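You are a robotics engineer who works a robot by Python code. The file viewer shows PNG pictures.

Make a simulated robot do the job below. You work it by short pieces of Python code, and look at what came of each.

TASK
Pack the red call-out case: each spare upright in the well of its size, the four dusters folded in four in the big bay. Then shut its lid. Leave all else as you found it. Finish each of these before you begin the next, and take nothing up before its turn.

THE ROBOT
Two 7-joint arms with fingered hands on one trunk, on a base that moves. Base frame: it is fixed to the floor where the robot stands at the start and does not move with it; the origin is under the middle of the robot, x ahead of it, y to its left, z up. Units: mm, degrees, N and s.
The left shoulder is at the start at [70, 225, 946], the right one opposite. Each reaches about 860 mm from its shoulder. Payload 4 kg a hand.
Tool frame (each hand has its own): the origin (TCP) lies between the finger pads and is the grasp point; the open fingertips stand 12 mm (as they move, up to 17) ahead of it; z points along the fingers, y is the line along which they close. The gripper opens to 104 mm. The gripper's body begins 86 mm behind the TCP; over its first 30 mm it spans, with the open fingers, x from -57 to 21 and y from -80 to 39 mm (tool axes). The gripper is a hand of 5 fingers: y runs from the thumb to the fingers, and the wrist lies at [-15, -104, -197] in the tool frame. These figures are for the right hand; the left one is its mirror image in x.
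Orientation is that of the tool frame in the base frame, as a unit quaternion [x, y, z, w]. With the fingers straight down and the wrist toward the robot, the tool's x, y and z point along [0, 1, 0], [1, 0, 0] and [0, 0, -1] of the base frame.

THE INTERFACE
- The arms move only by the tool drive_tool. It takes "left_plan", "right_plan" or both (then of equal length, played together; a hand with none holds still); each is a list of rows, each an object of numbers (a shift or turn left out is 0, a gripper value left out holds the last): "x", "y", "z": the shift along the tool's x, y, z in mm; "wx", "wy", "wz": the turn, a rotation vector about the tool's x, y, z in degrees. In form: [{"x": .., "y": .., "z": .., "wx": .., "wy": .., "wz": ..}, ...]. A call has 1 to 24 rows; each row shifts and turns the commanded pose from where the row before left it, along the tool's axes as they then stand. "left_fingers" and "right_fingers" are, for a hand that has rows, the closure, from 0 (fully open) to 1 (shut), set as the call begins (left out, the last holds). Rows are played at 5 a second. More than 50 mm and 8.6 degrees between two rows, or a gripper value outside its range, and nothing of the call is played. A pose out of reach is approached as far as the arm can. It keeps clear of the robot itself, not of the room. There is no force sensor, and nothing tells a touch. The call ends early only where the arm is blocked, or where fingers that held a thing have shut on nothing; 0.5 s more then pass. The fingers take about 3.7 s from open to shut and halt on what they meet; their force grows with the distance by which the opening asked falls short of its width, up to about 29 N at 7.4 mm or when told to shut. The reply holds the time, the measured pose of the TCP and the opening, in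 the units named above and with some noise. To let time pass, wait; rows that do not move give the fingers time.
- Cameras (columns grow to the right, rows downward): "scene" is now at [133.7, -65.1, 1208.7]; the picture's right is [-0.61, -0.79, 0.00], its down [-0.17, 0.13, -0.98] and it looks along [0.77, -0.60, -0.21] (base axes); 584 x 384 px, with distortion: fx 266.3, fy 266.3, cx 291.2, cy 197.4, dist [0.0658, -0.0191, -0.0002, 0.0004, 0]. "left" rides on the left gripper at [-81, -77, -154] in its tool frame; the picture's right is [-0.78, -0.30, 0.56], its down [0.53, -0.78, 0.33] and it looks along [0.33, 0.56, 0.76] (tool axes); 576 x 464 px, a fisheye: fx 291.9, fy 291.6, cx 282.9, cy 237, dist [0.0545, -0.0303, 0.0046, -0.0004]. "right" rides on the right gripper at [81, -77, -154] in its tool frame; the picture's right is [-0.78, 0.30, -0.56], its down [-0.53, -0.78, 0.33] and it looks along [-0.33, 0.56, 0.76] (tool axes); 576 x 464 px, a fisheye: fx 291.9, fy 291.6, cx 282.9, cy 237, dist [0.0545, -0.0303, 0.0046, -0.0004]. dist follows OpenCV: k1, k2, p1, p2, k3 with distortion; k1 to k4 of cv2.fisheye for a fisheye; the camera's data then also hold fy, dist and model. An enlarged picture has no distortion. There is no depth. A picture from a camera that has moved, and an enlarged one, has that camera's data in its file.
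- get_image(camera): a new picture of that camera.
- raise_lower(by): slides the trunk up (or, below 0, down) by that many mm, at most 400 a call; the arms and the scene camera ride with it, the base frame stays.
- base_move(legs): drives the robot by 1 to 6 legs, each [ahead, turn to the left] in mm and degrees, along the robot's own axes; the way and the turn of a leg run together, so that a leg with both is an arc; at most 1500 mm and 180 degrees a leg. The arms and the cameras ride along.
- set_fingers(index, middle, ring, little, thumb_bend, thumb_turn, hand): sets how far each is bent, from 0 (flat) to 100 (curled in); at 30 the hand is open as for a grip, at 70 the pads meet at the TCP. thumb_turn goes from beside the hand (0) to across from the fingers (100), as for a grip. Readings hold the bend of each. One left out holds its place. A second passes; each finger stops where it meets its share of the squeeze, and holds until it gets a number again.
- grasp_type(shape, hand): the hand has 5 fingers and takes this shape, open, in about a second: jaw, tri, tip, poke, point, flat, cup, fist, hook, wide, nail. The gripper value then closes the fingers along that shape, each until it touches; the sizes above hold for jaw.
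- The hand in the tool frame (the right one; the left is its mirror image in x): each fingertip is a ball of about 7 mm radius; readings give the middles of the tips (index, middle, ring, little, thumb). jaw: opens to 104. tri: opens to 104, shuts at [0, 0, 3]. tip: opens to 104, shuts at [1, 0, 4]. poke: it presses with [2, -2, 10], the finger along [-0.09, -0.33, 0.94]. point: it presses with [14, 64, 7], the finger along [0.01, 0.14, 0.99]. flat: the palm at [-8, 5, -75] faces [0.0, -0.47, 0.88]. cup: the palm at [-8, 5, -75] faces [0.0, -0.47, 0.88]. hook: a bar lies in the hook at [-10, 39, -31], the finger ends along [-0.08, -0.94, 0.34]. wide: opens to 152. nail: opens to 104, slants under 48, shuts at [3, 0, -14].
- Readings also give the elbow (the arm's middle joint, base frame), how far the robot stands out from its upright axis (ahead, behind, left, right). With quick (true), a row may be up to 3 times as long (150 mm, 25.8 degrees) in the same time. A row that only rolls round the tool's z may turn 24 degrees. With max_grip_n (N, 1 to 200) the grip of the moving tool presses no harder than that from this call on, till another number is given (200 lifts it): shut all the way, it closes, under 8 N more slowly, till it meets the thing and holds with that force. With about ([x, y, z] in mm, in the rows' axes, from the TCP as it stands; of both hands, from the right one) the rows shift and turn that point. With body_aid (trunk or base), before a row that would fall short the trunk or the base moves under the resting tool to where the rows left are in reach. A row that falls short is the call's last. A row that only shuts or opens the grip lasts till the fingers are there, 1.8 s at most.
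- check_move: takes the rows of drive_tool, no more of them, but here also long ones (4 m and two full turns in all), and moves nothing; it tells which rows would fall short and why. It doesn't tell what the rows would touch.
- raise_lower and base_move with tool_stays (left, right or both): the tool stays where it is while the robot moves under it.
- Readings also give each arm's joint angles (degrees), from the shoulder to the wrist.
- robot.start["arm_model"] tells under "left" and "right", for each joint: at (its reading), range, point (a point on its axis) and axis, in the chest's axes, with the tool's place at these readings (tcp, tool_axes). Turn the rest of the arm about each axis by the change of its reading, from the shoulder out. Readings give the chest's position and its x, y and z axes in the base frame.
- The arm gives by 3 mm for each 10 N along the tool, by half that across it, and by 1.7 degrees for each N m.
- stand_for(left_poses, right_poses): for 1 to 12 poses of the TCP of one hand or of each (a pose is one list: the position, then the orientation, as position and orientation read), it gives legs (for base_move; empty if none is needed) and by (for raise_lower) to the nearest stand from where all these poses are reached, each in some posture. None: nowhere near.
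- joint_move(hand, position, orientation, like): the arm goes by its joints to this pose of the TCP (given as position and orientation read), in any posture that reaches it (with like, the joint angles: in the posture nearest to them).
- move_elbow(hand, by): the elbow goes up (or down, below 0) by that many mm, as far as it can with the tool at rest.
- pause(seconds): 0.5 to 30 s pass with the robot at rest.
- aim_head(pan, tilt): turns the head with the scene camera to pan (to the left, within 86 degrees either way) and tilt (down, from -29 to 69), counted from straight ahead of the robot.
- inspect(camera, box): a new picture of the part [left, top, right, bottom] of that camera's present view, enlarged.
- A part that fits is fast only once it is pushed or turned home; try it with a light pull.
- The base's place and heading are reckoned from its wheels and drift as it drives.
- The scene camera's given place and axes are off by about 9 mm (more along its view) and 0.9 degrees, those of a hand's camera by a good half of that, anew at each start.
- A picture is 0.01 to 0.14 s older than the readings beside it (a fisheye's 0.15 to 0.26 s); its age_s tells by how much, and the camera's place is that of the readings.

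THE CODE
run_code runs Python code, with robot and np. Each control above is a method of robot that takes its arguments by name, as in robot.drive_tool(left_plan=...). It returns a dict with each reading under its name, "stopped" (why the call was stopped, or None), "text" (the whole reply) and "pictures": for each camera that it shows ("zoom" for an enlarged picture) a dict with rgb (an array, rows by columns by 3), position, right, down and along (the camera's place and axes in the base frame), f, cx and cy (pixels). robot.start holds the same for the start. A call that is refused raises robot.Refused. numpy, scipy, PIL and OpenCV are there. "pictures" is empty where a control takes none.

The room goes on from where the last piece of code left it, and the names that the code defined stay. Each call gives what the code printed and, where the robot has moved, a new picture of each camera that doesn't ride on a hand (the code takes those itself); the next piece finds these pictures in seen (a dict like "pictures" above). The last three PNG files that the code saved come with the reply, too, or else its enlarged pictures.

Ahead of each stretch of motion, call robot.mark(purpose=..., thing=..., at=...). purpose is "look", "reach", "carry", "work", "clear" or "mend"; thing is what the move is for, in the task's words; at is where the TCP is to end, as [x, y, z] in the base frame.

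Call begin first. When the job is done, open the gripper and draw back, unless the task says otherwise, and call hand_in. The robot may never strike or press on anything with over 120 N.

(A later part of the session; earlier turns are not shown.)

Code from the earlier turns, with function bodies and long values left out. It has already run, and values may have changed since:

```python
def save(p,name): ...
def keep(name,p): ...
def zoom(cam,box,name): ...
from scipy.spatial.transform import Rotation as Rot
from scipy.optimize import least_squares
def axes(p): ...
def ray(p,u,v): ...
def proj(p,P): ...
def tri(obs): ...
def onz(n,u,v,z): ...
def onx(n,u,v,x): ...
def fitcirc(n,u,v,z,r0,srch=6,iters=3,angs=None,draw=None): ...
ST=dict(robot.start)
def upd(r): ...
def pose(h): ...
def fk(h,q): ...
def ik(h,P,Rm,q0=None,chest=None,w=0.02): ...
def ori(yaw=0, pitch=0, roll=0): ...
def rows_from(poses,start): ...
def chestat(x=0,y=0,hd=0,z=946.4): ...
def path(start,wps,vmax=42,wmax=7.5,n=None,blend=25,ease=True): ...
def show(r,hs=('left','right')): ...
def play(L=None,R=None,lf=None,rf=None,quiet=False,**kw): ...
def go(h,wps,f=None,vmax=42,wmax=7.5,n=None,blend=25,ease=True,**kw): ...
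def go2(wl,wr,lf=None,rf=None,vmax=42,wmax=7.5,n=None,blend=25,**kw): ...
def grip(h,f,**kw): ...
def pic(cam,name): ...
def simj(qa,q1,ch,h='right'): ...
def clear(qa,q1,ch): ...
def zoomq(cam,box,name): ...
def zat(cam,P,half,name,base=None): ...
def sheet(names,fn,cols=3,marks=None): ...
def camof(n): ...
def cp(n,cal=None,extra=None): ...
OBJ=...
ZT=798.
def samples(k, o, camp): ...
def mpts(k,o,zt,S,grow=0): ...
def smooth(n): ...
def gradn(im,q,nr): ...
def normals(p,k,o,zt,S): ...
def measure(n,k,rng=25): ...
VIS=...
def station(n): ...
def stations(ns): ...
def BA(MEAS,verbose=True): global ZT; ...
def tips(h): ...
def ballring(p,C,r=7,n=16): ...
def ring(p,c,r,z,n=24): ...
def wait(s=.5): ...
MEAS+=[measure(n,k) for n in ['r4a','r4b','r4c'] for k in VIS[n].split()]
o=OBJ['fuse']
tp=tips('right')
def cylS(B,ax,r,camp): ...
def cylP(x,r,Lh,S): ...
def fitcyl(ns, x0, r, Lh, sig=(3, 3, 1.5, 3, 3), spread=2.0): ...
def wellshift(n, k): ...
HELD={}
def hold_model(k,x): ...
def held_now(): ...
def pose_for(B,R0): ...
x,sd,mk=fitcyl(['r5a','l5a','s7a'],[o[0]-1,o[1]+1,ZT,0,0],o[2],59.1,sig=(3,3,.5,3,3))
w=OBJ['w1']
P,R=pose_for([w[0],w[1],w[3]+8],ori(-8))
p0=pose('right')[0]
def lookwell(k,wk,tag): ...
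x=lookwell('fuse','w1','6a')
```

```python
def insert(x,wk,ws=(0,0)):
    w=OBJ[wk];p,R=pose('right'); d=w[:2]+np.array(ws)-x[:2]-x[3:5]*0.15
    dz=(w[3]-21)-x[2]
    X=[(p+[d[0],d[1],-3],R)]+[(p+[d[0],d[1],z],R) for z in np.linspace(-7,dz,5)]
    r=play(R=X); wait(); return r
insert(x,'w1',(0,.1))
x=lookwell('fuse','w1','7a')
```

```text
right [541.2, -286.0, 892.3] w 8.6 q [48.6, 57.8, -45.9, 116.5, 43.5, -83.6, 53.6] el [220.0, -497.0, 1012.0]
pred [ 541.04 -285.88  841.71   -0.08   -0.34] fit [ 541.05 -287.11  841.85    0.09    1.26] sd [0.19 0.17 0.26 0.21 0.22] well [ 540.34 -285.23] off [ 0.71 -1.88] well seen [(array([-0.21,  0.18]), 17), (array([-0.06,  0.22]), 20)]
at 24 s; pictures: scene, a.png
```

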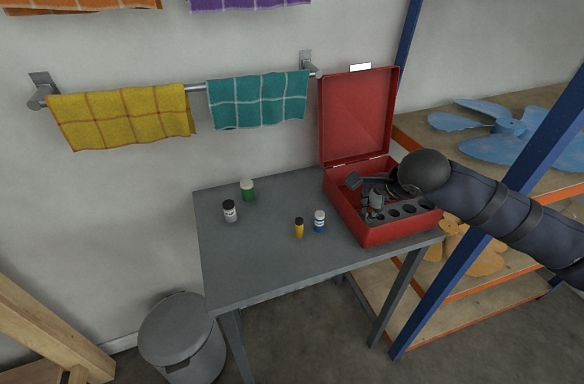

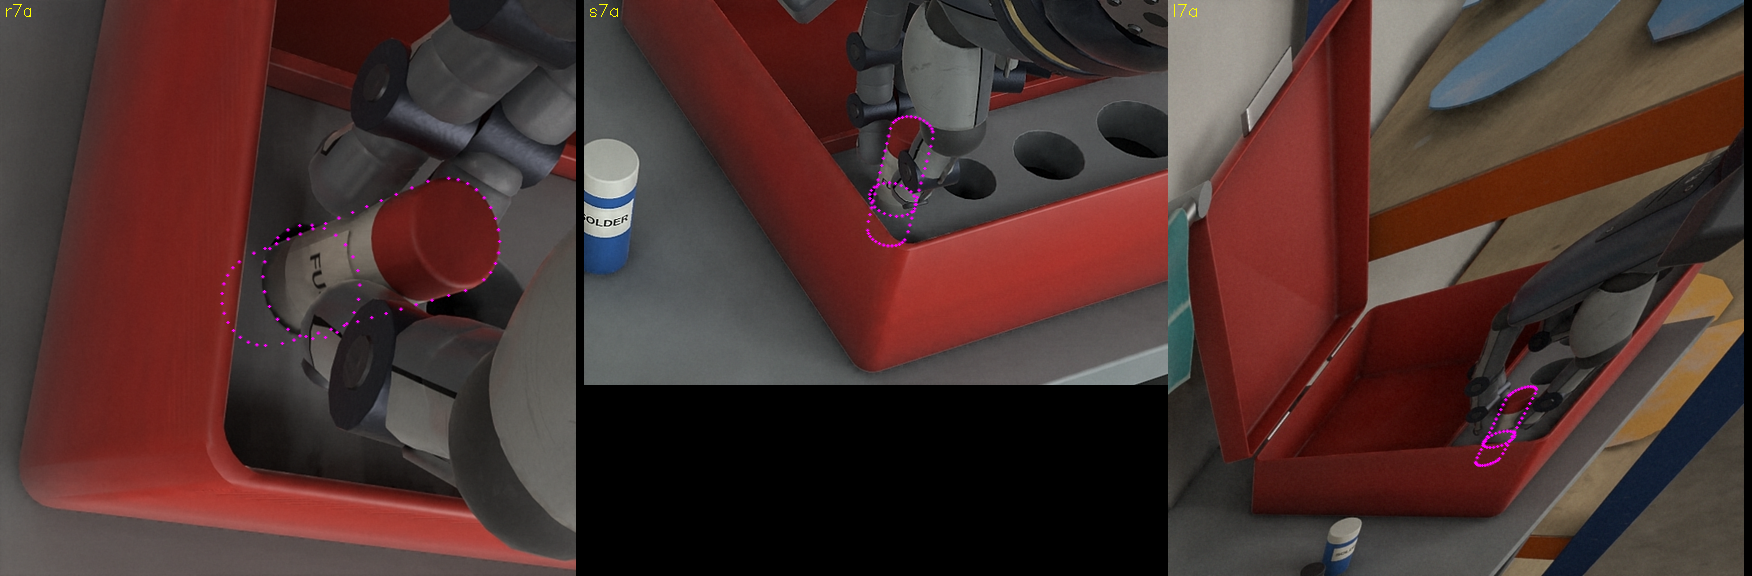

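```python
def fo(w): return float(np.clip(1-w/103,0,1))
def release(k):
    robot.mark(purpose='clear',thing='spare ('+k+')',at=(pose('right')[0]+[0,0,45]).tolist())
    r=upd(robot.drive_tool(right_plan=[{'x':0}],right_fingers=fo(2*OBJ[k][2]+10))); print('opened',r['right_grip_width'],r['t'])
def pick(k,name,yaw,via=(),tag='8a'):
    o=OBJ[k];R=ori(yaw);p0,R0=pose('right'); r_=o[2]
    off=(r_+7-np.sqrt((r_+7)**2-9.6**2))/2+0.2
    G=np.array([o[0],o[1],847.])-R.apply([0,off,0])
    robot.mark(purpose='reach',thing=name,at=G.tolist())
    go('right',[(p0+[0,0,48],R0)]+list(via)+[(G+[0,0,85],R),(G+[0,0,32],R)],f=fo(2*r_+22),vmax=36,blend=18)
    go('right',[(G,R)],vmax=11,n=4)
    grip('right',1,max_grip_n=7); wait()
    ns=['r'+tag,'s'+tag,'l'+tag];c=np.array([o[0],o[1],826])
    zat('right',c,65,ns[0]);zat('scene',c,32,ns[1]);zat('left',c,40,ns[2])
    x,sd,mk=fitcyl(ns,[o[0],o[1],ZT,0,0],o[2],o[3]-ZT,sig=(3,3,.5,3,3)); print('gripped',x,sd,o)
    sheet(ns,'b.png',3,mk); hold_model(k,x)
def carry(k,wk,name,yaw,tag,zc=955):
    w=OBJ[wk]; P,R=pose_for([w[0],w[1],w[3]+4],ori(yaw)); p0,R0=pose('right')
    robot.mark(purpose='carry',thing=name,at=(P-[0,0,25]).tolist())
    go('right',[(np.r_[p0[:2],zc],R0),(np.r_[P[:2],zc],R),(P,R)],vmax=32,blend=18); wait()
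    return lookwell(k,wk,tag)
release('fuse')
pick('yel','spare (yellow tube)',0,tag='8a')
```

```text
opened 25.5 25.5
right [581.3, -125.0, 878.4] w 41.1 q [57.4, 32.8, -57.2, 105.8, 34.4, -89.3, 56.0] el [317.0, -389.0, 982.0]
right [581.5, -126.8, 847.2] w 41.1 q [54.3, 33.2, -58.3, 104.6, 31.9, -85.4, 55.9] el [308.0, -392.0, 969.0]
right [581.5, -126.8, 847.5] w 12.0 q [54.3, 33.2, -58.3, 104.7, 31.9, -85.4, 55.9] el [308.0, -392.0, 969.0]
[[9.2, 10.2, 5.9], [-8.6, 12.6, 4.0], [-24.6, -7.6, -60.8], [-36.5, -8.0, -66.1], [-0.9, -17.4, 2.6]]
gripped [ 578.92 -127.62  795.57    0.63    0.84] [0.11 0.11 0.2  0.15 0.16] [ 582.82 -126.04   10.52  854.78]
at 31 s; pictures: scene, b.png
```

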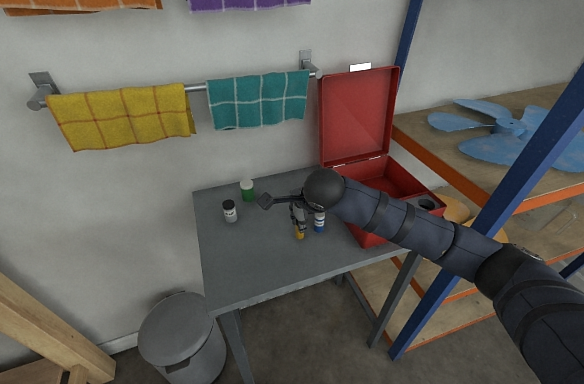

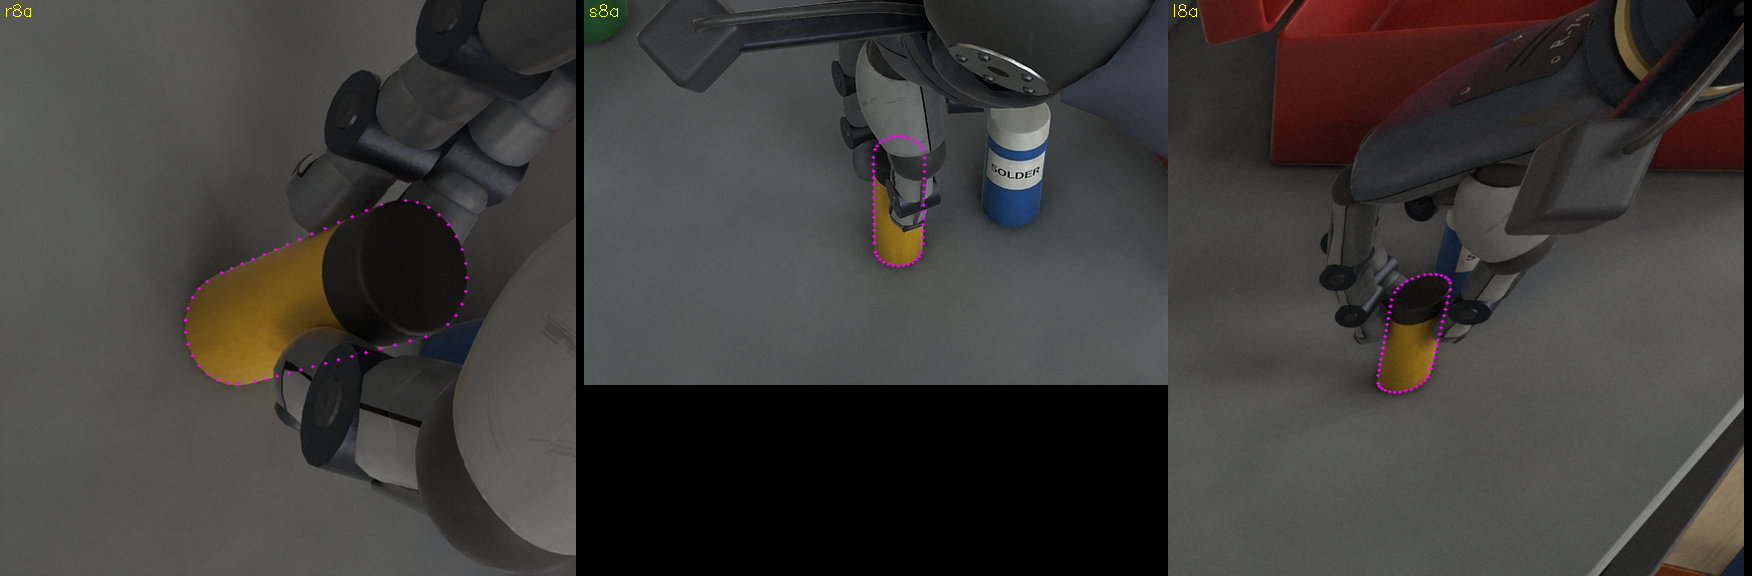

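```python
CMD={}
_play=play
def cpose(h):
    p,R=pose(h)
    if h in CMD and np.linalg.norm(CMD[h][0]-p)<3 and (CMD[h][1].inv()*R).magnitude()<.03: return CMD[h]
    return p,R
def play(L=None,R=None,lf=None,rf=None,quiet=False,**kw):
    n=max(len(L or []),len(R or []));plans={};last={}
    for h,X in(('left',L),('right',R)):
        if X:
            X=list(X)+[X[-1]]*(n-len(X)); plans[h]=rows_from(X,cpose(h)); last[h]=(np.array(X[-1][0],float),X[-1][1])
    for i in range(0,n,24):
        a=dict(kw)
        for h in plans: a[h+'_plan']=plans[h][i:i+24]
        if i==0:
            if lf is not None:a['left_fingers']=float(lf)
            if rf is not None:a['right_fingers']=float(rf)
        r=upd(robot.drive_tool(**a))
        if r.get('stopped'): print(r['text'][:500]);break
    if r.get('stopped'): CMD.clear()
    else: CMD.update(last)
    if not quiet: show(r,list(plans))
    return r
def wait(s=.5):
    CMD.clear(); return upd(robot.pause(seconds=s))
x=carry('yel','w2','spare (yellow tube)',-10,'9a',zc=972)
```

```text
right [547.1, -320.0, 918.7] w 11.2 q [48.9, 61.0, -41.2, 114.3, 48.3, -83.2, 50.1] el [209.0, -507.0, 1025.0]
pred [ 544.84 -319.73  866.85    0.28   -0.01] fit [ 545.23 -319.47  866.48   -0.04   -0.41] sd [0.12 0.16 0.22 0.16 0.21] well [ 545.14 -319.53] off [0.09 0.05] well seen [(array([0.09, 0.35]), 16), (array([-0.09,  0.09]), 25)]
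at 35 s; pictures: scene, a.png
```

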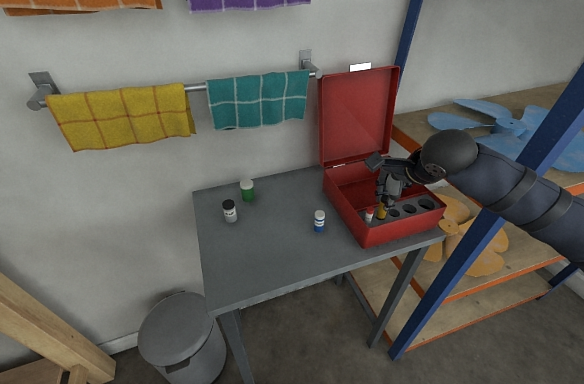

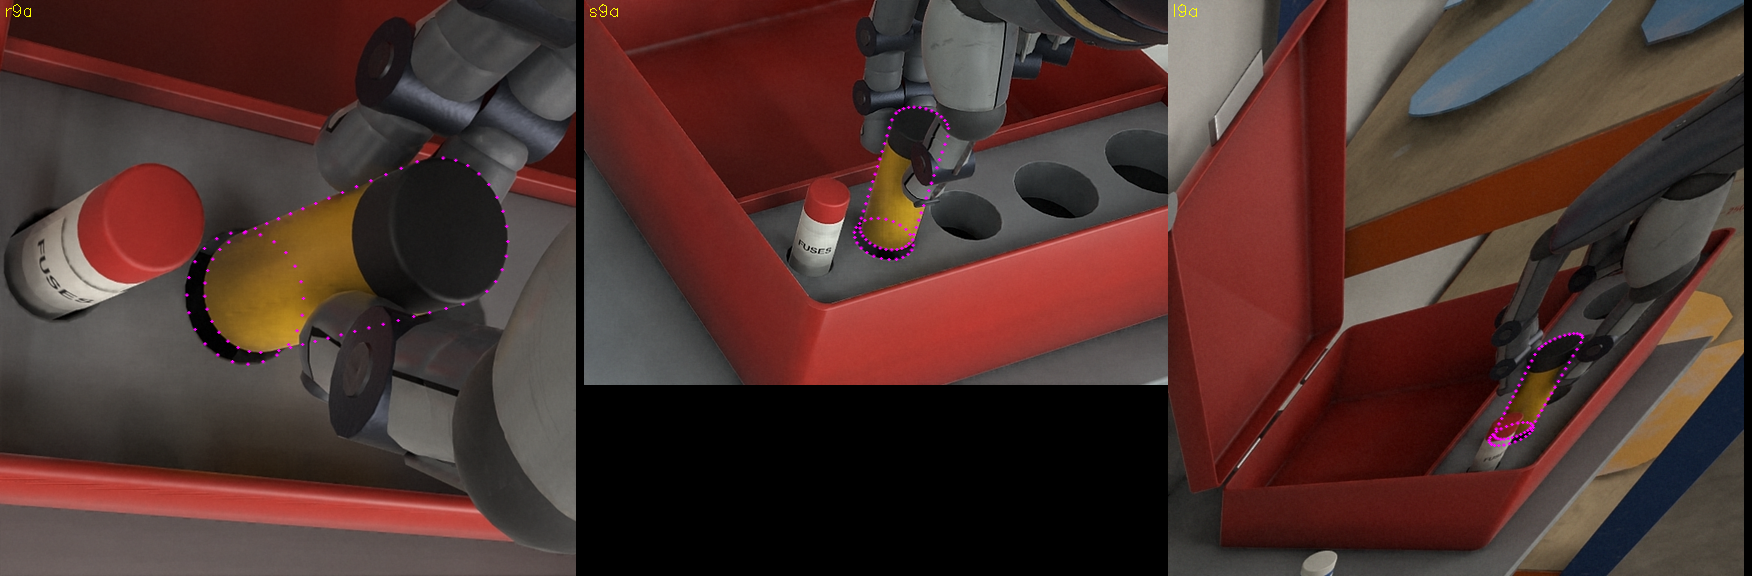

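```python
def insert(x,wk,ws=(0,0)):
    w=OBJ[wk];p,R=pose('right'); d=w[:2]+np.array(ws)-x[:2]-x[3:5]*0.15
    dz=(w[3]-21)-x[2]
    X=[(p+[d[0],d[1],-1.5],R)]+[(p+[d[0],d[1],z],R) for z in np.linspace(-5,dz,5)]
    r=play(R=X); wait(); return r
def seated(k,wk,tag):
    x0=held_now(); x=lookwell(k,wk,tag); ok=abs(x[2]-x0[2])<3 and x[2]<846 and np.hypot(*(x[:2]+x[3:5]-OBJ[wk][:2]))<4
    print('in well:',ok); return ok
insert(x,'w2',(0,.2))
if seated('yel','w2','10a'):
    release('yel')
    pick('sold','spare (solder)',-3,tag='11a')
    x=carry('sold','w3','spare (solder)',-14,'12a',zc=972)
```

```text
right [547.6, -319.6, 894.1] w 10.4 q [45.9, 61.0, -42.1, 113.8, 45.8, -80.1, 51.0] el [204.0, -507.0, 1018.0]
pred [ 545.34 -319.33  842.25    0.28   -0.01] fit [ 544.02 -319.83  841.92    1.9     0.87] sd [0.3  0.36 0.25 0.33 0.41] well [ 545.14 -319.53] off [-1.12 -0.3 ] well seen [(array([-0.21, -0.41]), 15), (array([-0.18, -0.17]), 21)]
in well: True
opened 30.9 38.5
right [591.4, -182.1, 878.7] w 47.6 q [55.0, 38.5, -52.4, 105.1, 36.3, -87.3, 52.2] el [297.0, -418.0, 983.0]
right [591.5, -182.2, 846.7] w 47.6 q [52.5, 38.8, -54.6, 103.9, 34.0, -83.3, 53.3] el [289.0, -419.0, 973.0]
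right [591.4, -182.0, 846.7] w 16.4 q [52.5, 38.8, -54.6, 103.9, 34.0, -83.3, 53.3] el [289.0, -419.0, 973.0]
[[8.8, 14.3, 5.0], [-8.3, 14.7, 4.6], [-23.9, -6.5, -59.4], [-36.0, -7.7, -66.5], [0.2, -20.0, 2.0]]
gripped [ 590.77 -183.44  795.5    -1.16    1.06] [0.12 0.12 0.21 0.16 0.18] [ 592.61 -181.95   13.    854.92]
right [552.3, -358.7, 917.8] w 17.4 q [48.6, 63.1, -39.7, 109.7, 50.4, -82.8, 48.6] el [201.0, -514.0, 1032.0]
pred [ 550.35 -358.71  866.81    0.08    0.14] fit [ 549.91 -357.91  867.48    0.82   -0.71] sd [0.1  0.13 0.18 0.15 0.2 ] well [ 550.64 -358.84] off [-0.73  0.93] well seen [(array([0.02, 0.33]), 17), (array([-0.03,  0.07]), 23)]
at 48 s; pictures: scene, b.png, a.png
```

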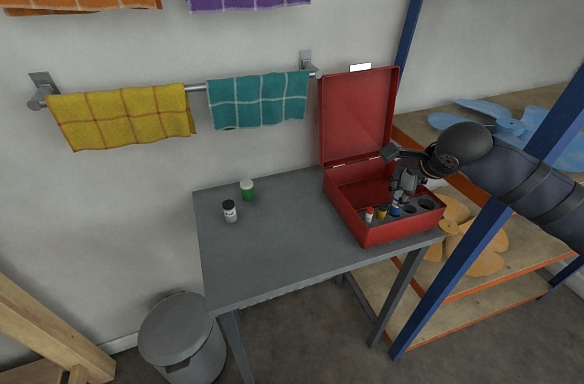

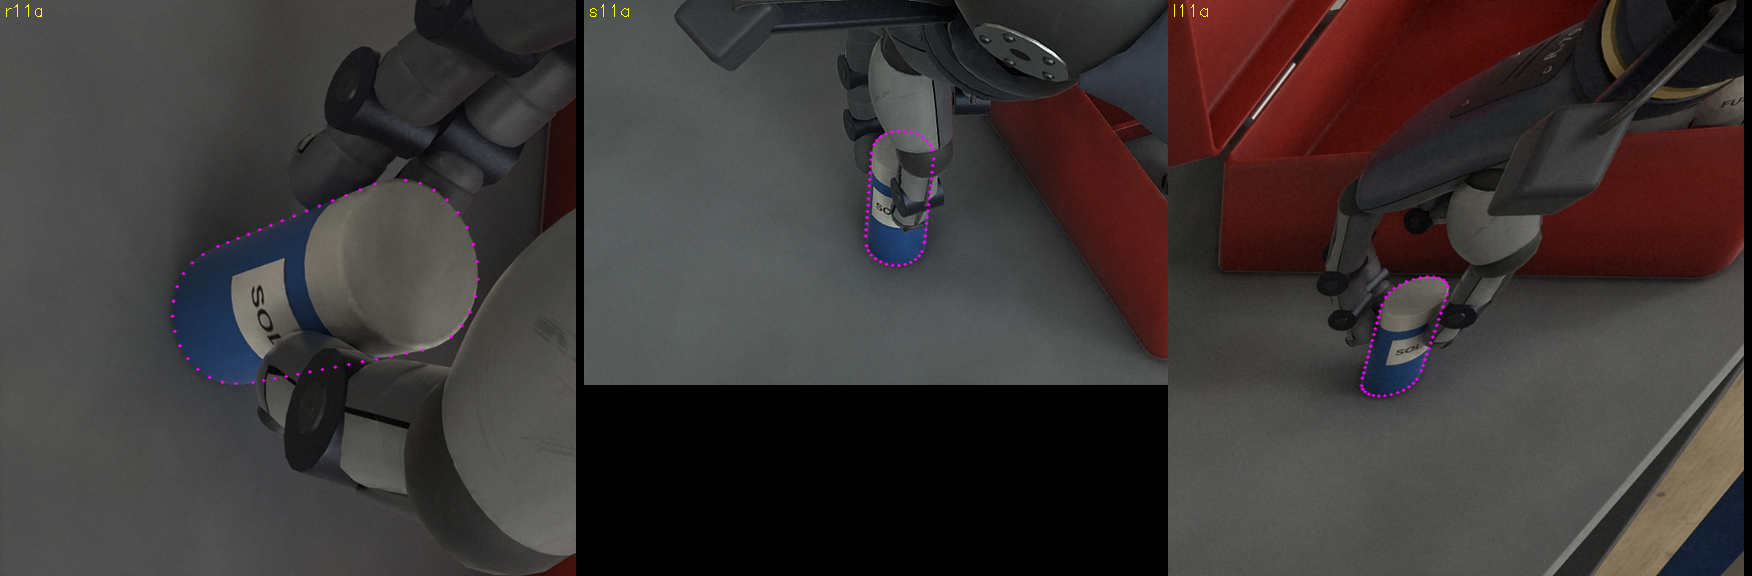

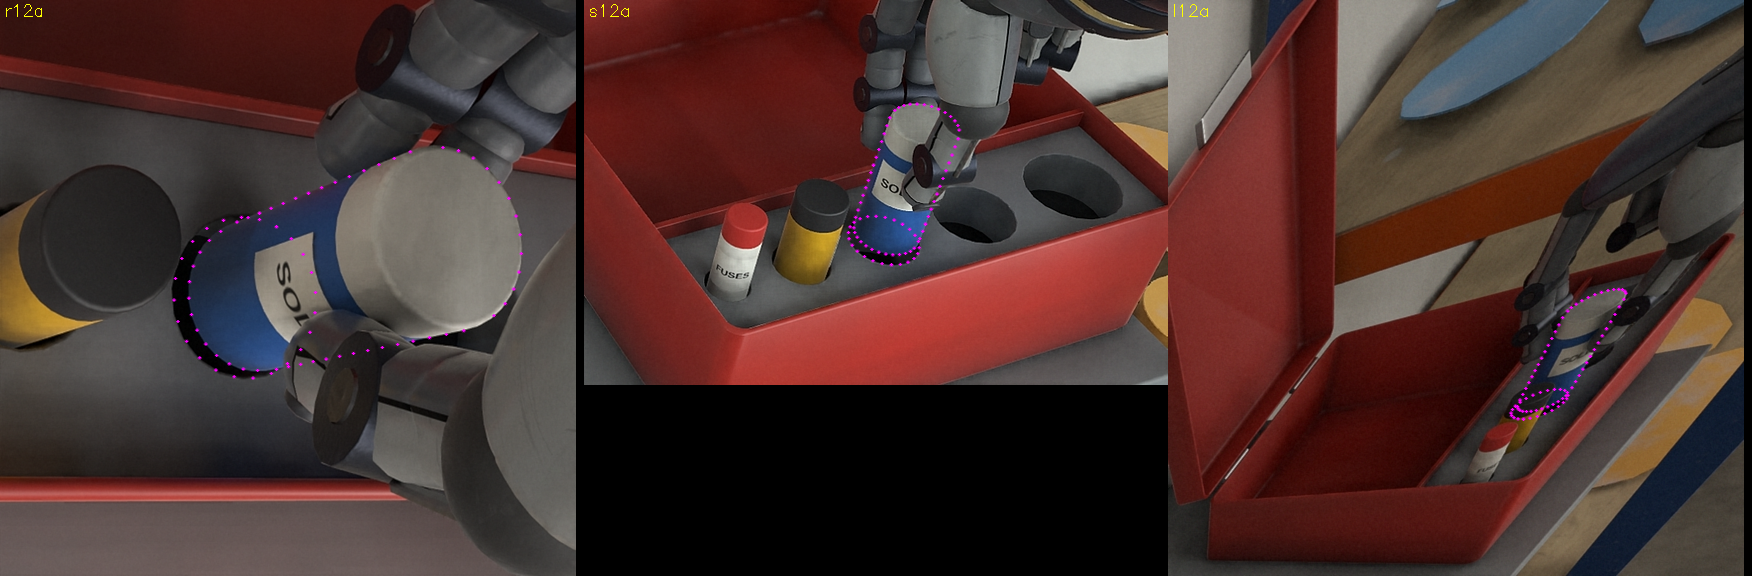

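```python
insert(x,'w3',(-.15,.4))
def pick(k,name,yaw,via=(),tag='8a',pitch=0,above=85):
    o=OBJ[k];R=ori(yaw,pitch);p0,R0=pose('right'); r_=o[2]
    G=np.array([o[0],o[1],847.])-R.apply([-.5,-.5,0])
    robot.mark(purpose='reach',thing=name,at=G.tolist())
    go('right',[(p0+[0,0,48],R0)]+list(via)+([(G+[0,0,above],R)] if above else [])+[(G+[0,0,32],R)],f=fo(2*r_+22),vmax=36,blend=18)
    go('right',[(G,R)],vmax=11,n=4)
    grip('right',1,max_grip_n=7); wait()
    ns=['r'+tag,'s'+tag,'l'+tag];c=np.array([o[0],o[1],826])
    zat('right',c,65,ns[0]);zat('scene',c,32,ns[1]);zat('left',c,40,ns[2])
    x,sd,mk=fitcyl(ns,[o[0],o[1],ZT,0,0],o[2],o[3]-ZT,sig=(3,3,.5,3,3)); print('gripped',x,sd,o)
    sheet(ns,'b.png',3,mk); hold_model(k,x)
if seated('sold','w3','13a'):
    release('sold')
    print(robot.check_move(right_plan=rows_from([([552,-358,940],ori(-14)),([679,44,920],ori(15)),([679,44,847],ori(15))],pose('right')))['text'])
    pick('cap','spare (capacitor)',15,tag='14a',above=70)
    pic('left','l14');pic('right','r14')
```

```text
right [552.9, -359.5, 892.1] w 17.4 q [45.4, 63.2, -40.5, 109.1, 48.2, -79.4, 49.4] el [195.0, -514.0, 1025.0]
pred [ 550.95 -359.71  841.01    0.08    0.14] fit [ 551.54 -359.95  841.68   -0.5     0.87] sd [0.21 0.26 0.21 0.26 0.31] well [ 550.64 -358.84] off [ 0.9  -1.11] well seen [(array([-0.08,  0.45]), 15), (array([-0.31,  0.21]), 22)]
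in well: True
opened 36.7 51.6
every row is in reach
right fingertips at the last pose, as now bent (base frame): [[702.0, 60.0, 845.0], [706.0, 43.0, 845.0], [679.0, 18.0, 906.0], [681.0, 6.0, 911.0], [653.0, 37.0, 846.0]]
right [679.5, 44.9, 880.3] w 51.5 q [68.1, 3.1, -60.1, 64.7, 35.3, -73.7, 37.1] el [380.0, -225.0, 1012.0]
right [679.9, 44.5, 848.6] w 51.5 q [65.4, 2.9, -61.0, 63.3, 33.5, -70.5, 37.2] el [375.0, -224.0, 998.0]
right [680.0, 44.6, 848.7] w 23.7 q [65.4, 2.9, -61.0, 63.3, 33.5, -70.5, 37.2] el [375.0, -224.0, 998.0]
[[8.2, 18.3, 4.2], [-9.7, 19.3, 3.8], [-25.6, -6.4, -59.9], [-36.2, -8.8, -66.2], [-0.1, -23.0, 3.4]]
gripped [679.8   44.32 795.26   0.19  -0.15] [0.12 0.09 0.19 0.19 0.15] [678.95  43.78  15.77 854.82]
at 59 s; pictures: scene, b.png, l14.png, r14.png
```

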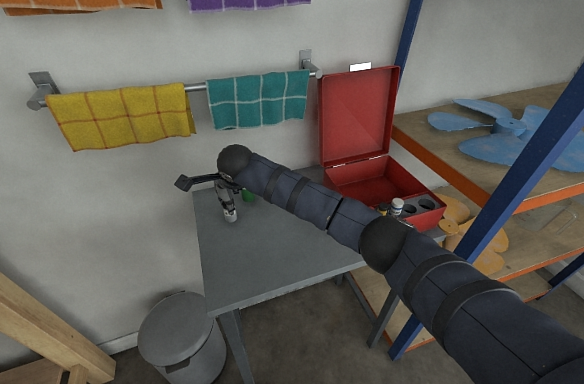

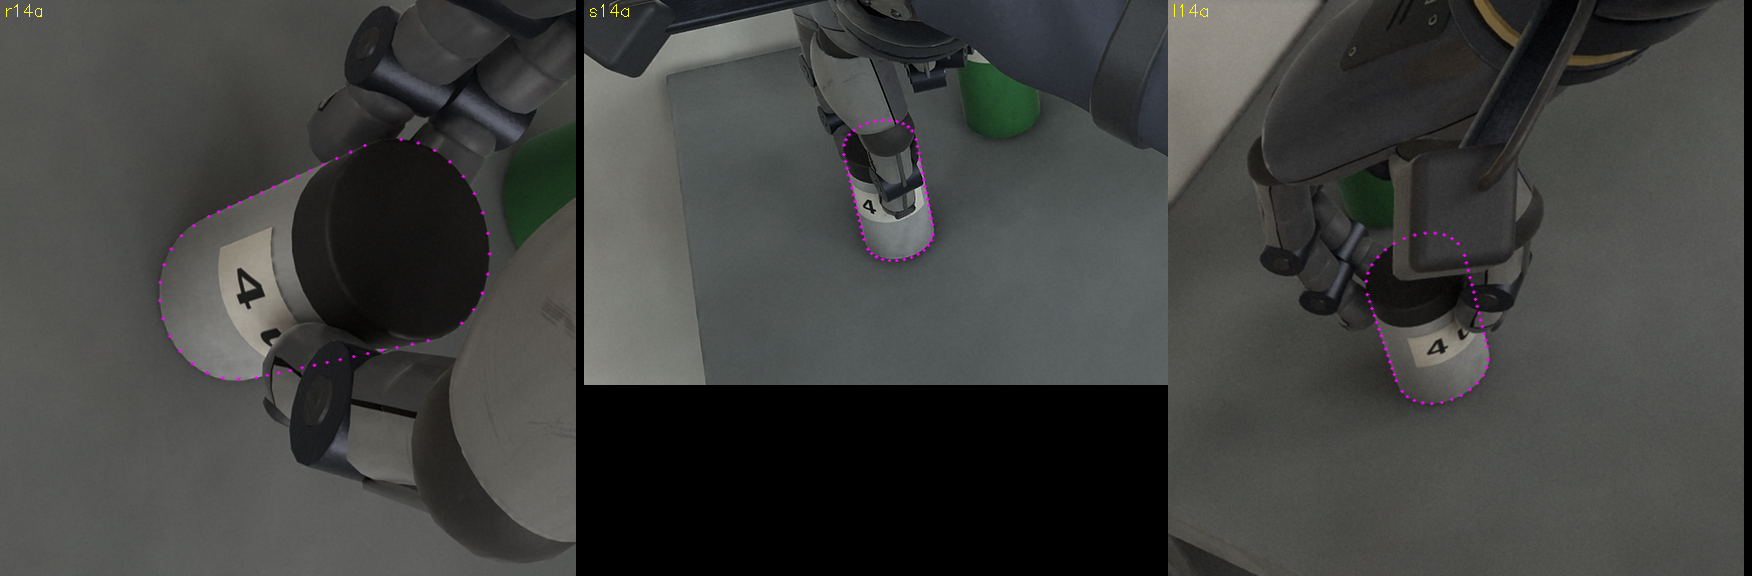

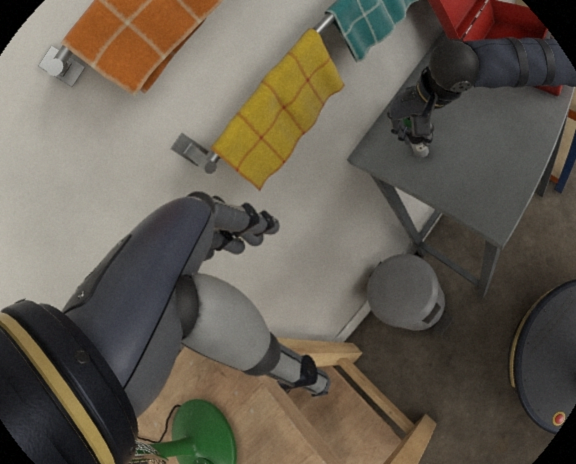

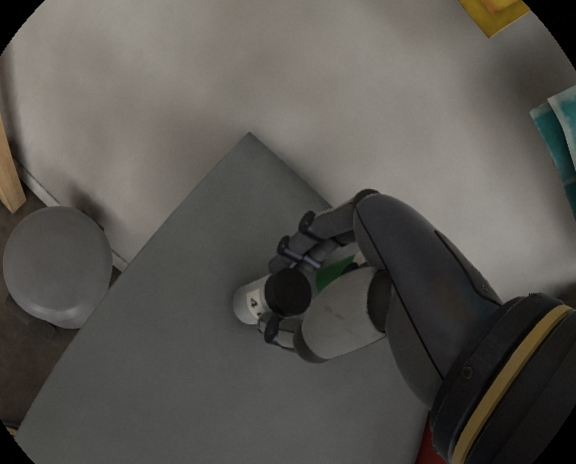

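```python
def carry(k,wk,name,yaw,tag,zc=972,via=None):
    w=OBJ[wk]; P,R=pose_for([w[0],w[1],w[3]+4],ori(yaw)); p0,R0=pose('right')
    robot.mark(purpose='carry',thing=name,at=(P-[0,0,25]).tolist())
    go('right',(via or [(np.r_[p0[:2],zc],R0)])+[(np.r_[P[:2],zc],R),(P,R)],vmax=34,blend=18); wait()
    return lookwell(k,wk,tag)
p0,R0=pose('right')
x=carry('cap','w4','spare (capacitor)',-18,'15a',via=[(p0+[0,0,30],R0),([620,-130,972],ori(2))])
zat('scene',[765,-70,1075],50,'s15t');zat('left',[765,-70,1075],60,'l15t');zat('right',[765,-70,1075],100,'r15t')
sheet(['s15t','l15t','r15t'],'b.png',3)
```

```text
right [555.8, -402.9, 920.5] w 24.2 q [45.5, 66.3, -36.2, 107.3, 49.3, -80.4, 48.0] el [184.0, -522.0, 1037.0]
pred [ 555.64 -403.24  867.17   -0.2     0.17] fit [ 555.12 -403.47  867.25    0.57    0.41] sd [0.1  0.13 0.18 0.16 0.23] well [ 556.88 -403.41] off [-1.76 -0.06] well seen [(array([0.2 , 0.34]), 13), (array([-0.03, -0.09]), 19)]
at 63 s; pictures: scene, a.png, b.png
```

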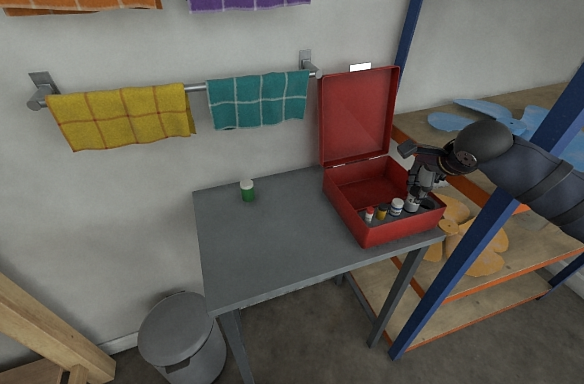

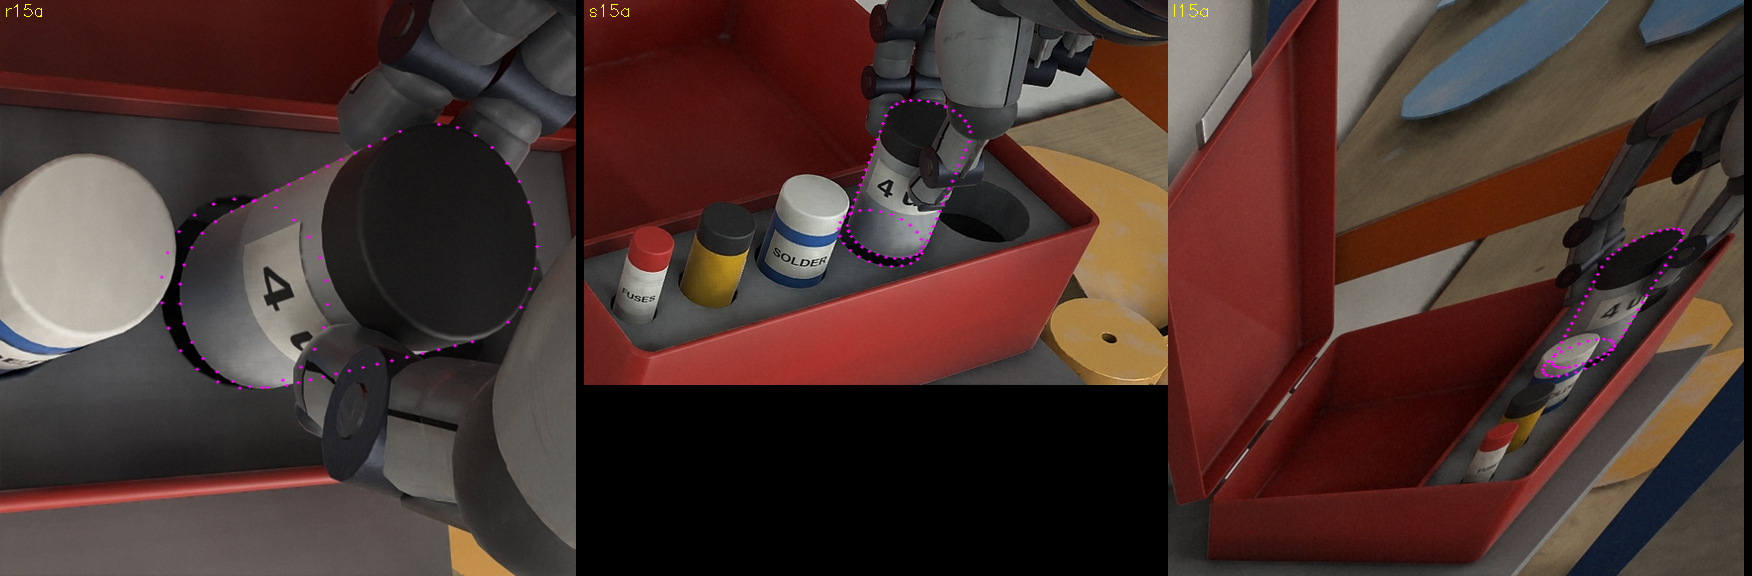

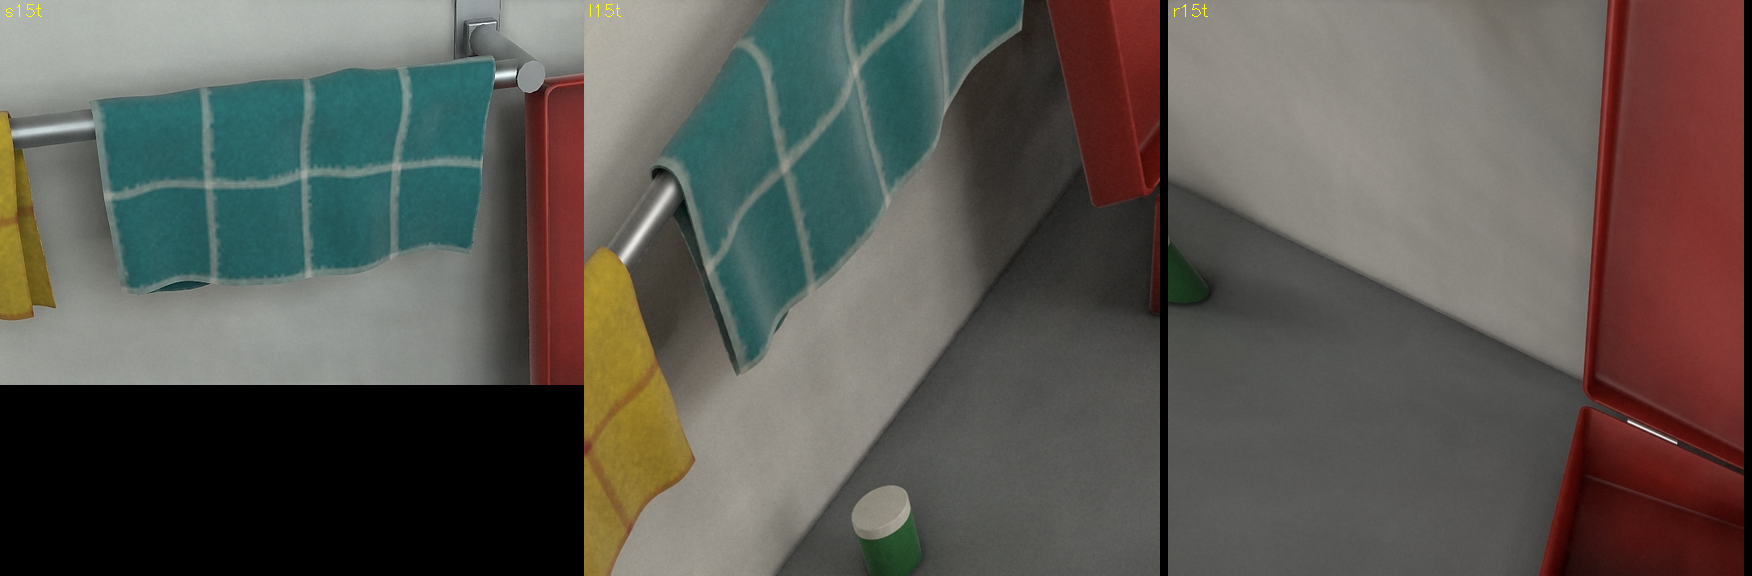

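```python
def T3(*obs): return tri([(cp(n),u,v) for n,u,v in obs])
X=584
for nm,a,b in [('bl',(124,292),(739-X,374)),('b1',(214,282),(812-X,290)),('b2',(308,275),(888-X,203)),('b3',(394,256),(947-X,108)),('br',(471,252),(1021-X,29)),('ml',(108,197),(713-X,268)),('m1',(209,185),(784-X,168)),('m2',(305,175),(854-X,70)),('rail',(50,129),(645-X,217))]:
    print(nm,T3(('s15t',*a),('l15t',*b)))
def insert(x,wk,ws=(0,0)):
    w=OBJ[wk];p,R=pose('right'); d=w[:2]+np.array(ws)-x[:2]-x[3:5]*0.15
    dz=(w[3]-21)-x[2]
    X=[(p+[d[0],d[1],-.7],R),(p+[d[0],d[1],-2.2],R)]+[(p+[d[0],d[1],z],R) for z in np.linspace(-5,dz,5)]
    r=play(R=X); wait(); return r
insert(x,'w4',(-.1,.15))
seated('cap','w4','16a')
```

```text
bl (array([ 757. ,   46.7, 1024.2]), [0.2, 0.2])
b1 (array([ 755.3,   -8.3, 1025.5]), [0.2, 0.2])
b2 (array([ 759.6,  -67.4, 1021.7]), [0.4, 0.4])
b3 (array([ 775.2, -126. , 1021.2]), [0.4, 0.4])
br (array([ 776.5, -178.4, 1017.6]), [0.9, 0.9])
ml (array([ 747.5,   43.8, 1087.5]), [0.7, 0.7])
m1 (array([ 757.3,  -13.6, 1086. ]), [0.3, 0.3])
m2 (array([ 769.5,  -71.4, 1082.6]), [0.0, 0.0])
rail (array([ 746.4,   65.7, 1130.1]), [1.5, 1.5])
right [557.5, -402.6, 895.0] w 24.2 q [44.1, 66.6, -39.2, 106.6, 47.6, -76.5, 49.7] el [180.0, -523.0, 1035.0]
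pred [ 557.44 -402.94  841.97   -0.2     0.17] fit [ 557.44 -403.73  841.84    0.      1.09] sd [0.21 0.27 0.22 0.28 0.36] well [ 556.88 -403.41] off [ 0.56 -0.32] well seen [(array([ 0.55, -0.09]), 10), (array([ 4.49, -4.47]), 18)]
in well: True
at 66 s; pictures: scene, a.png
```

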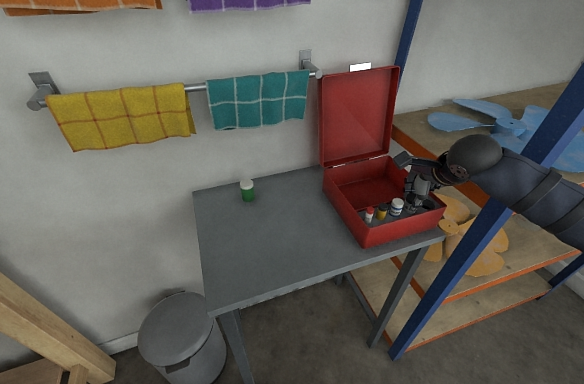

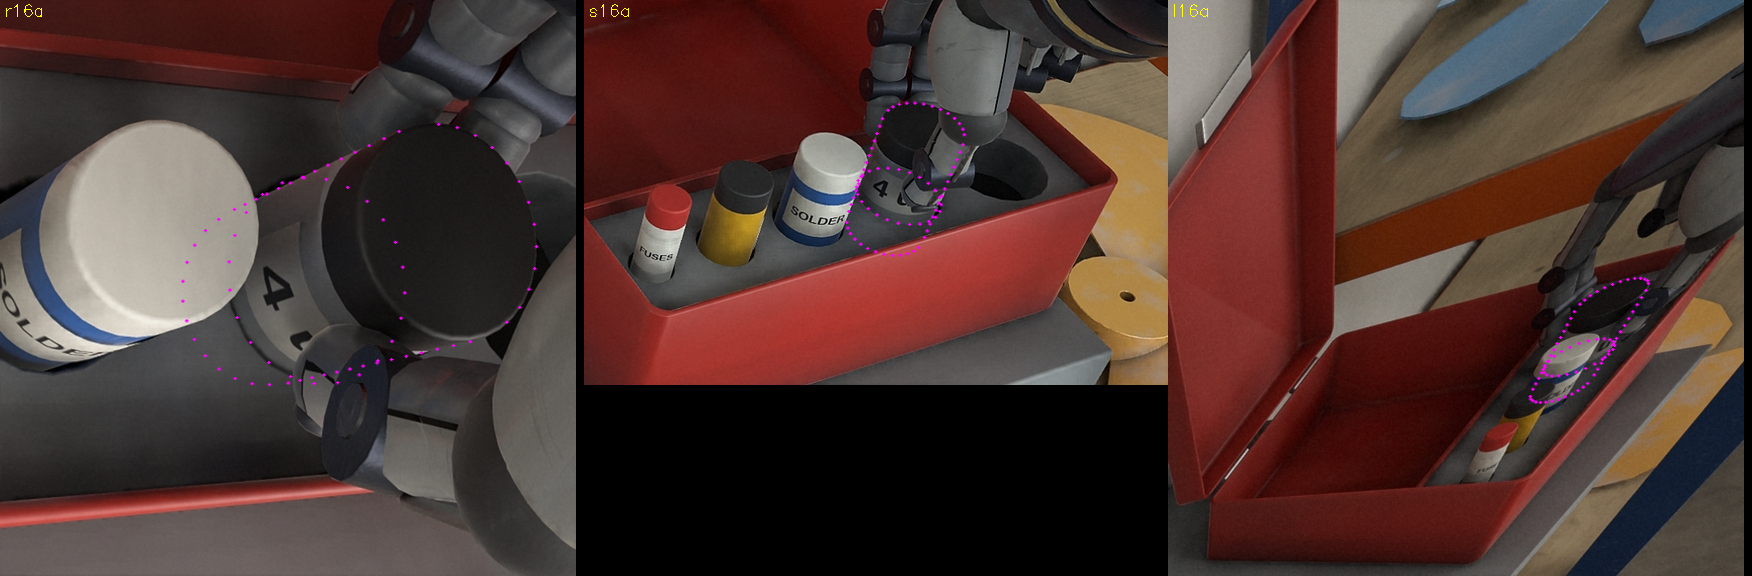

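```python
release('cap')
Rg=ori(15,5)
print(robot.check_move(right_plan=rows_from([([557,-403,943],ori(-18)),([630,-170,930],ori(5,3)),([700,-40,882],Rg),([755,-10,879],Rg),([755,-10,847],Rg)],pose('right')))['text'])
pick('green','spare (green jar)',15,via=[([630,-180,935],ori(5,3)),([705,-35,882],Rg)],tag='17a',pitch=5,above=0)
```

```text
opened 40.0 67.1
every row is in reach
right fingertips at the last pose, as now bent (base frame): [[779.0, 7.0, 845.0], [783.0, -11.0, 845.0], [749.0, -37.0, 903.0], [751.0, -48.0, 909.0], [726.0, -17.0, 842.0]]
right [753.7, -8.2, 879.3] w 61.4 q [70.3, 3.0, -55.5, 49.1, 36.9, -61.1, 24.3] el [385.0, -226.0, 1026.0]
right [753.9, -8.3, 847.1] w 61.4 q [67.8, 2.5, -55.9, 47.2, 35.4, -57.4, 24.4] el [380.0, -223.0, 1012.0]
right [753.8, -8.6, 847.1] w 29.1 q [67.7, 2.5, -55.9, 47.3, 35.4, -57.4, 24.4] el [380.0, -223.0, 1012.0]
[[8.7, 19.4, 4.4], [-9.1, 20.8, 4.0], [-24.2, -7.2, -59.2], [-35.2, -7.3, -64.6], [0.3, -27.8, 3.2]]
gripped [752.34  -9.64 795.35  -0.06  -0.25] [0.16 0.1  0.2  0.26 0.19] [754.73  -9.95  18.79 855.38]
at 74 s; pictures: scene, b.png
```

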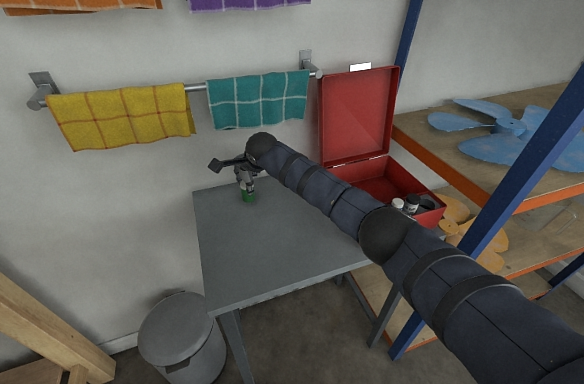

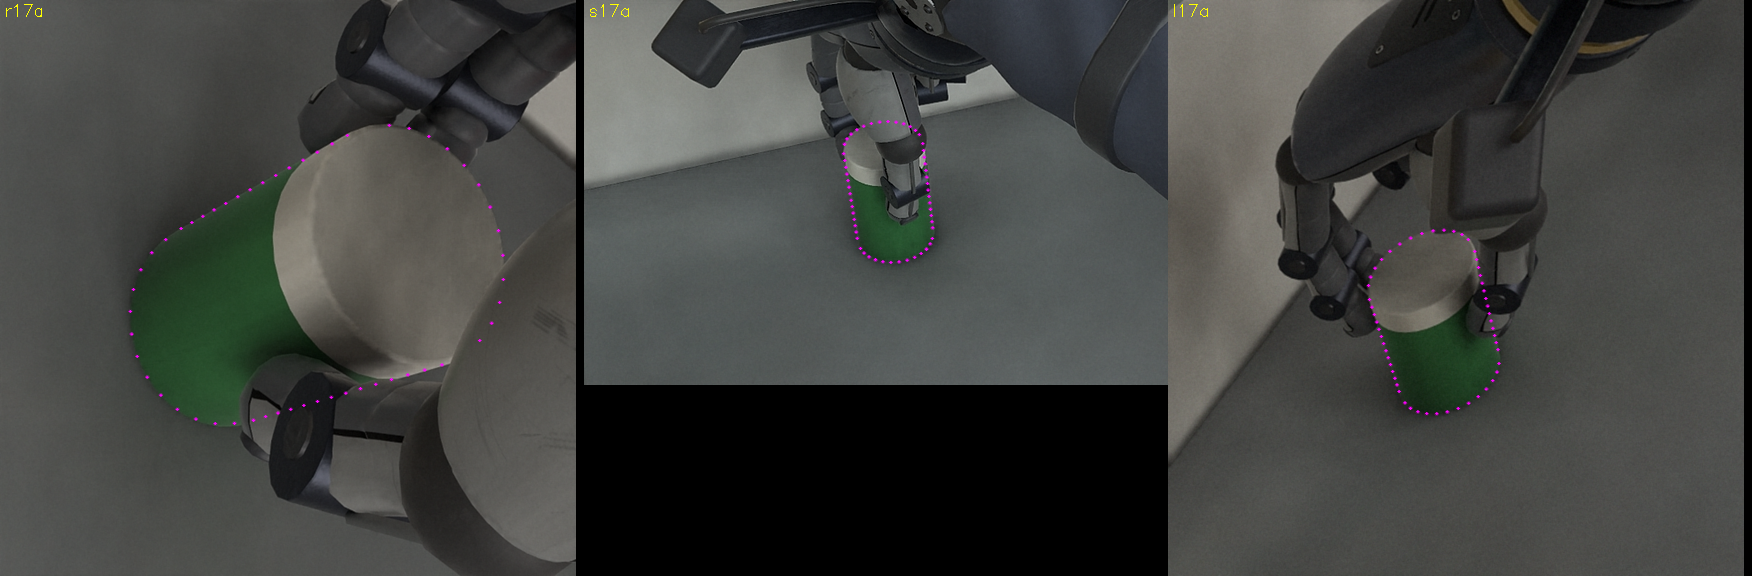

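```python
p0,R0=pose('right')
x=carry('green','w5','spare (green jar)',-22,'18a',via=[(p0+[-3,0,22],R0),([690,-50,890],R0),([625,-190,972],ori(0,5))])
```

```text
right [566.4, -454.5, 919.6] w 29.1 q [41.9, 70.2, -34.4, 103.7, 47.0, -73.1, 47.9] el [164.0, -532.0, 1046.0]
pred [ 564.36 -454.43  867.96   -0.01    0.23] fit [ 564.24 -454.38  867.97    0.98   -0.39] sd [0.12 0.16 0.18 0.22 0.31] well [ 563.98 -453.87] off [ 0.26 -0.51] well seen [(array([0.58, 0.01]), 14), (array([ 0.11, -0.25]), 17)]
at 79 s; pictures: scene, a.png
```

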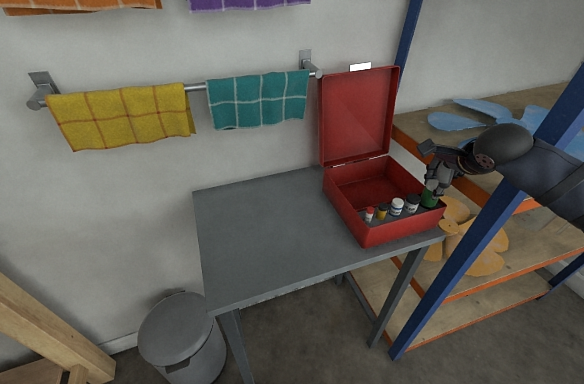

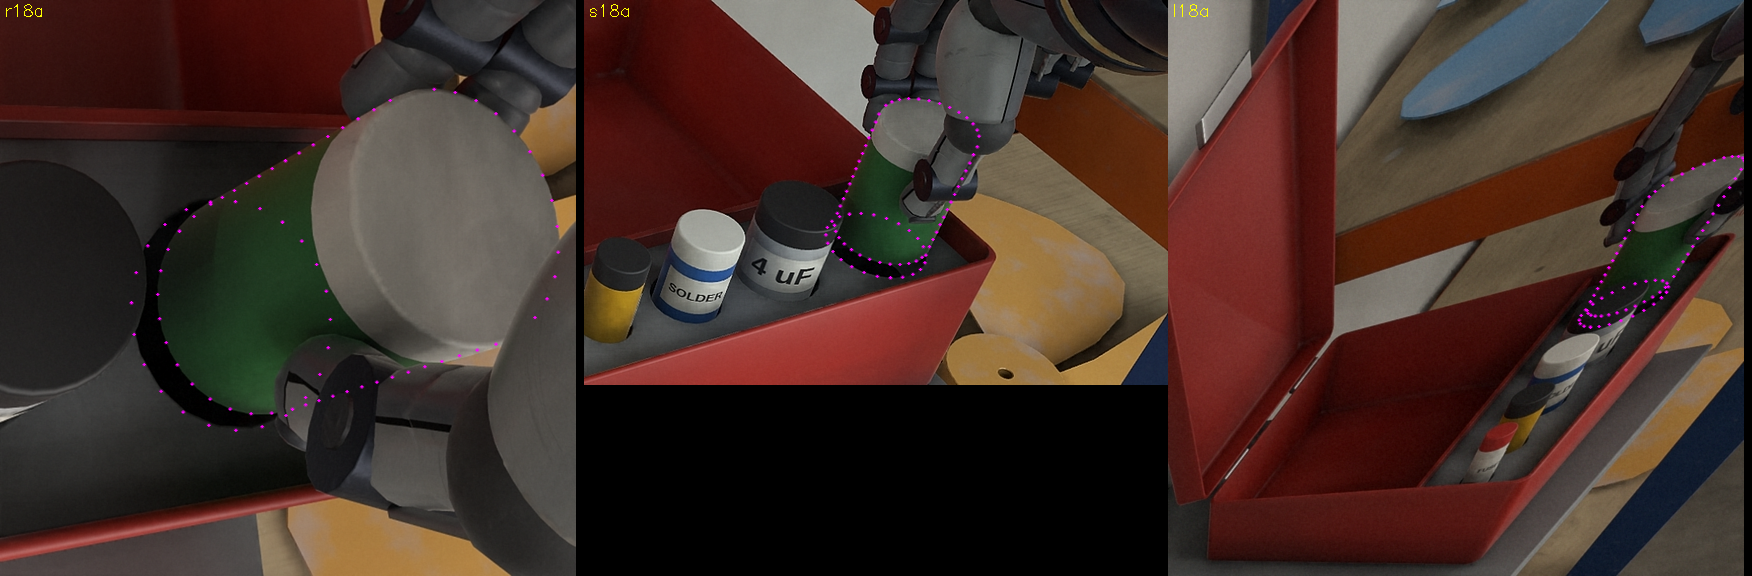

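```python
insert(x,'w5',(.3,-.1))
if seated('green','w5','19a'):
    release('green')
    p0,R0=pose('right')
    robot.mark(purpose='clear',thing='spare (green jar)',at=[520,-300,1060])
    go('right',[(p0+[0,0,55],R0),([520,-300,1060],ori(0,15))],f=fo(50),vmax=36)
    wait()
    zat('scene',[555,-370,875],32,'s20a');zat('right',[555,-370,875],110,'r20a');pic('right','r20')
    sheet(['s20a','r20a'],'b.png')
```

```text
right [566.3, -453.3, 893.2] w 29.4 q [38.8, 69.9, -35.3, 103.4, 44.8, -69.9, 49.6] el [161.0, -531.0, 1040.0]
pred [ 564.16 -453.43  841.96   -0.01    0.23] fit [ 564.66 -452.92  842.52   -0.5    -0.35] sd [0.26 0.39 0.23 0.35 0.52] well [ 563.98 -453.87] off [0.68 0.95] well seen [(array([0.37, 0.09]), 11), (array([-0.09, -0.23]), 20)]
in well: True
opened 47.3 82.9
right [519.7, -300.4, 1060.0] w 50.7 q [57.1, 65.4, -30.2, 126.1, 56.0, -86.7, 44.9] el [202.0, -521.0, 1062.0]
at 86 s; pictures: scene, a.png, r20.png, b.png
```

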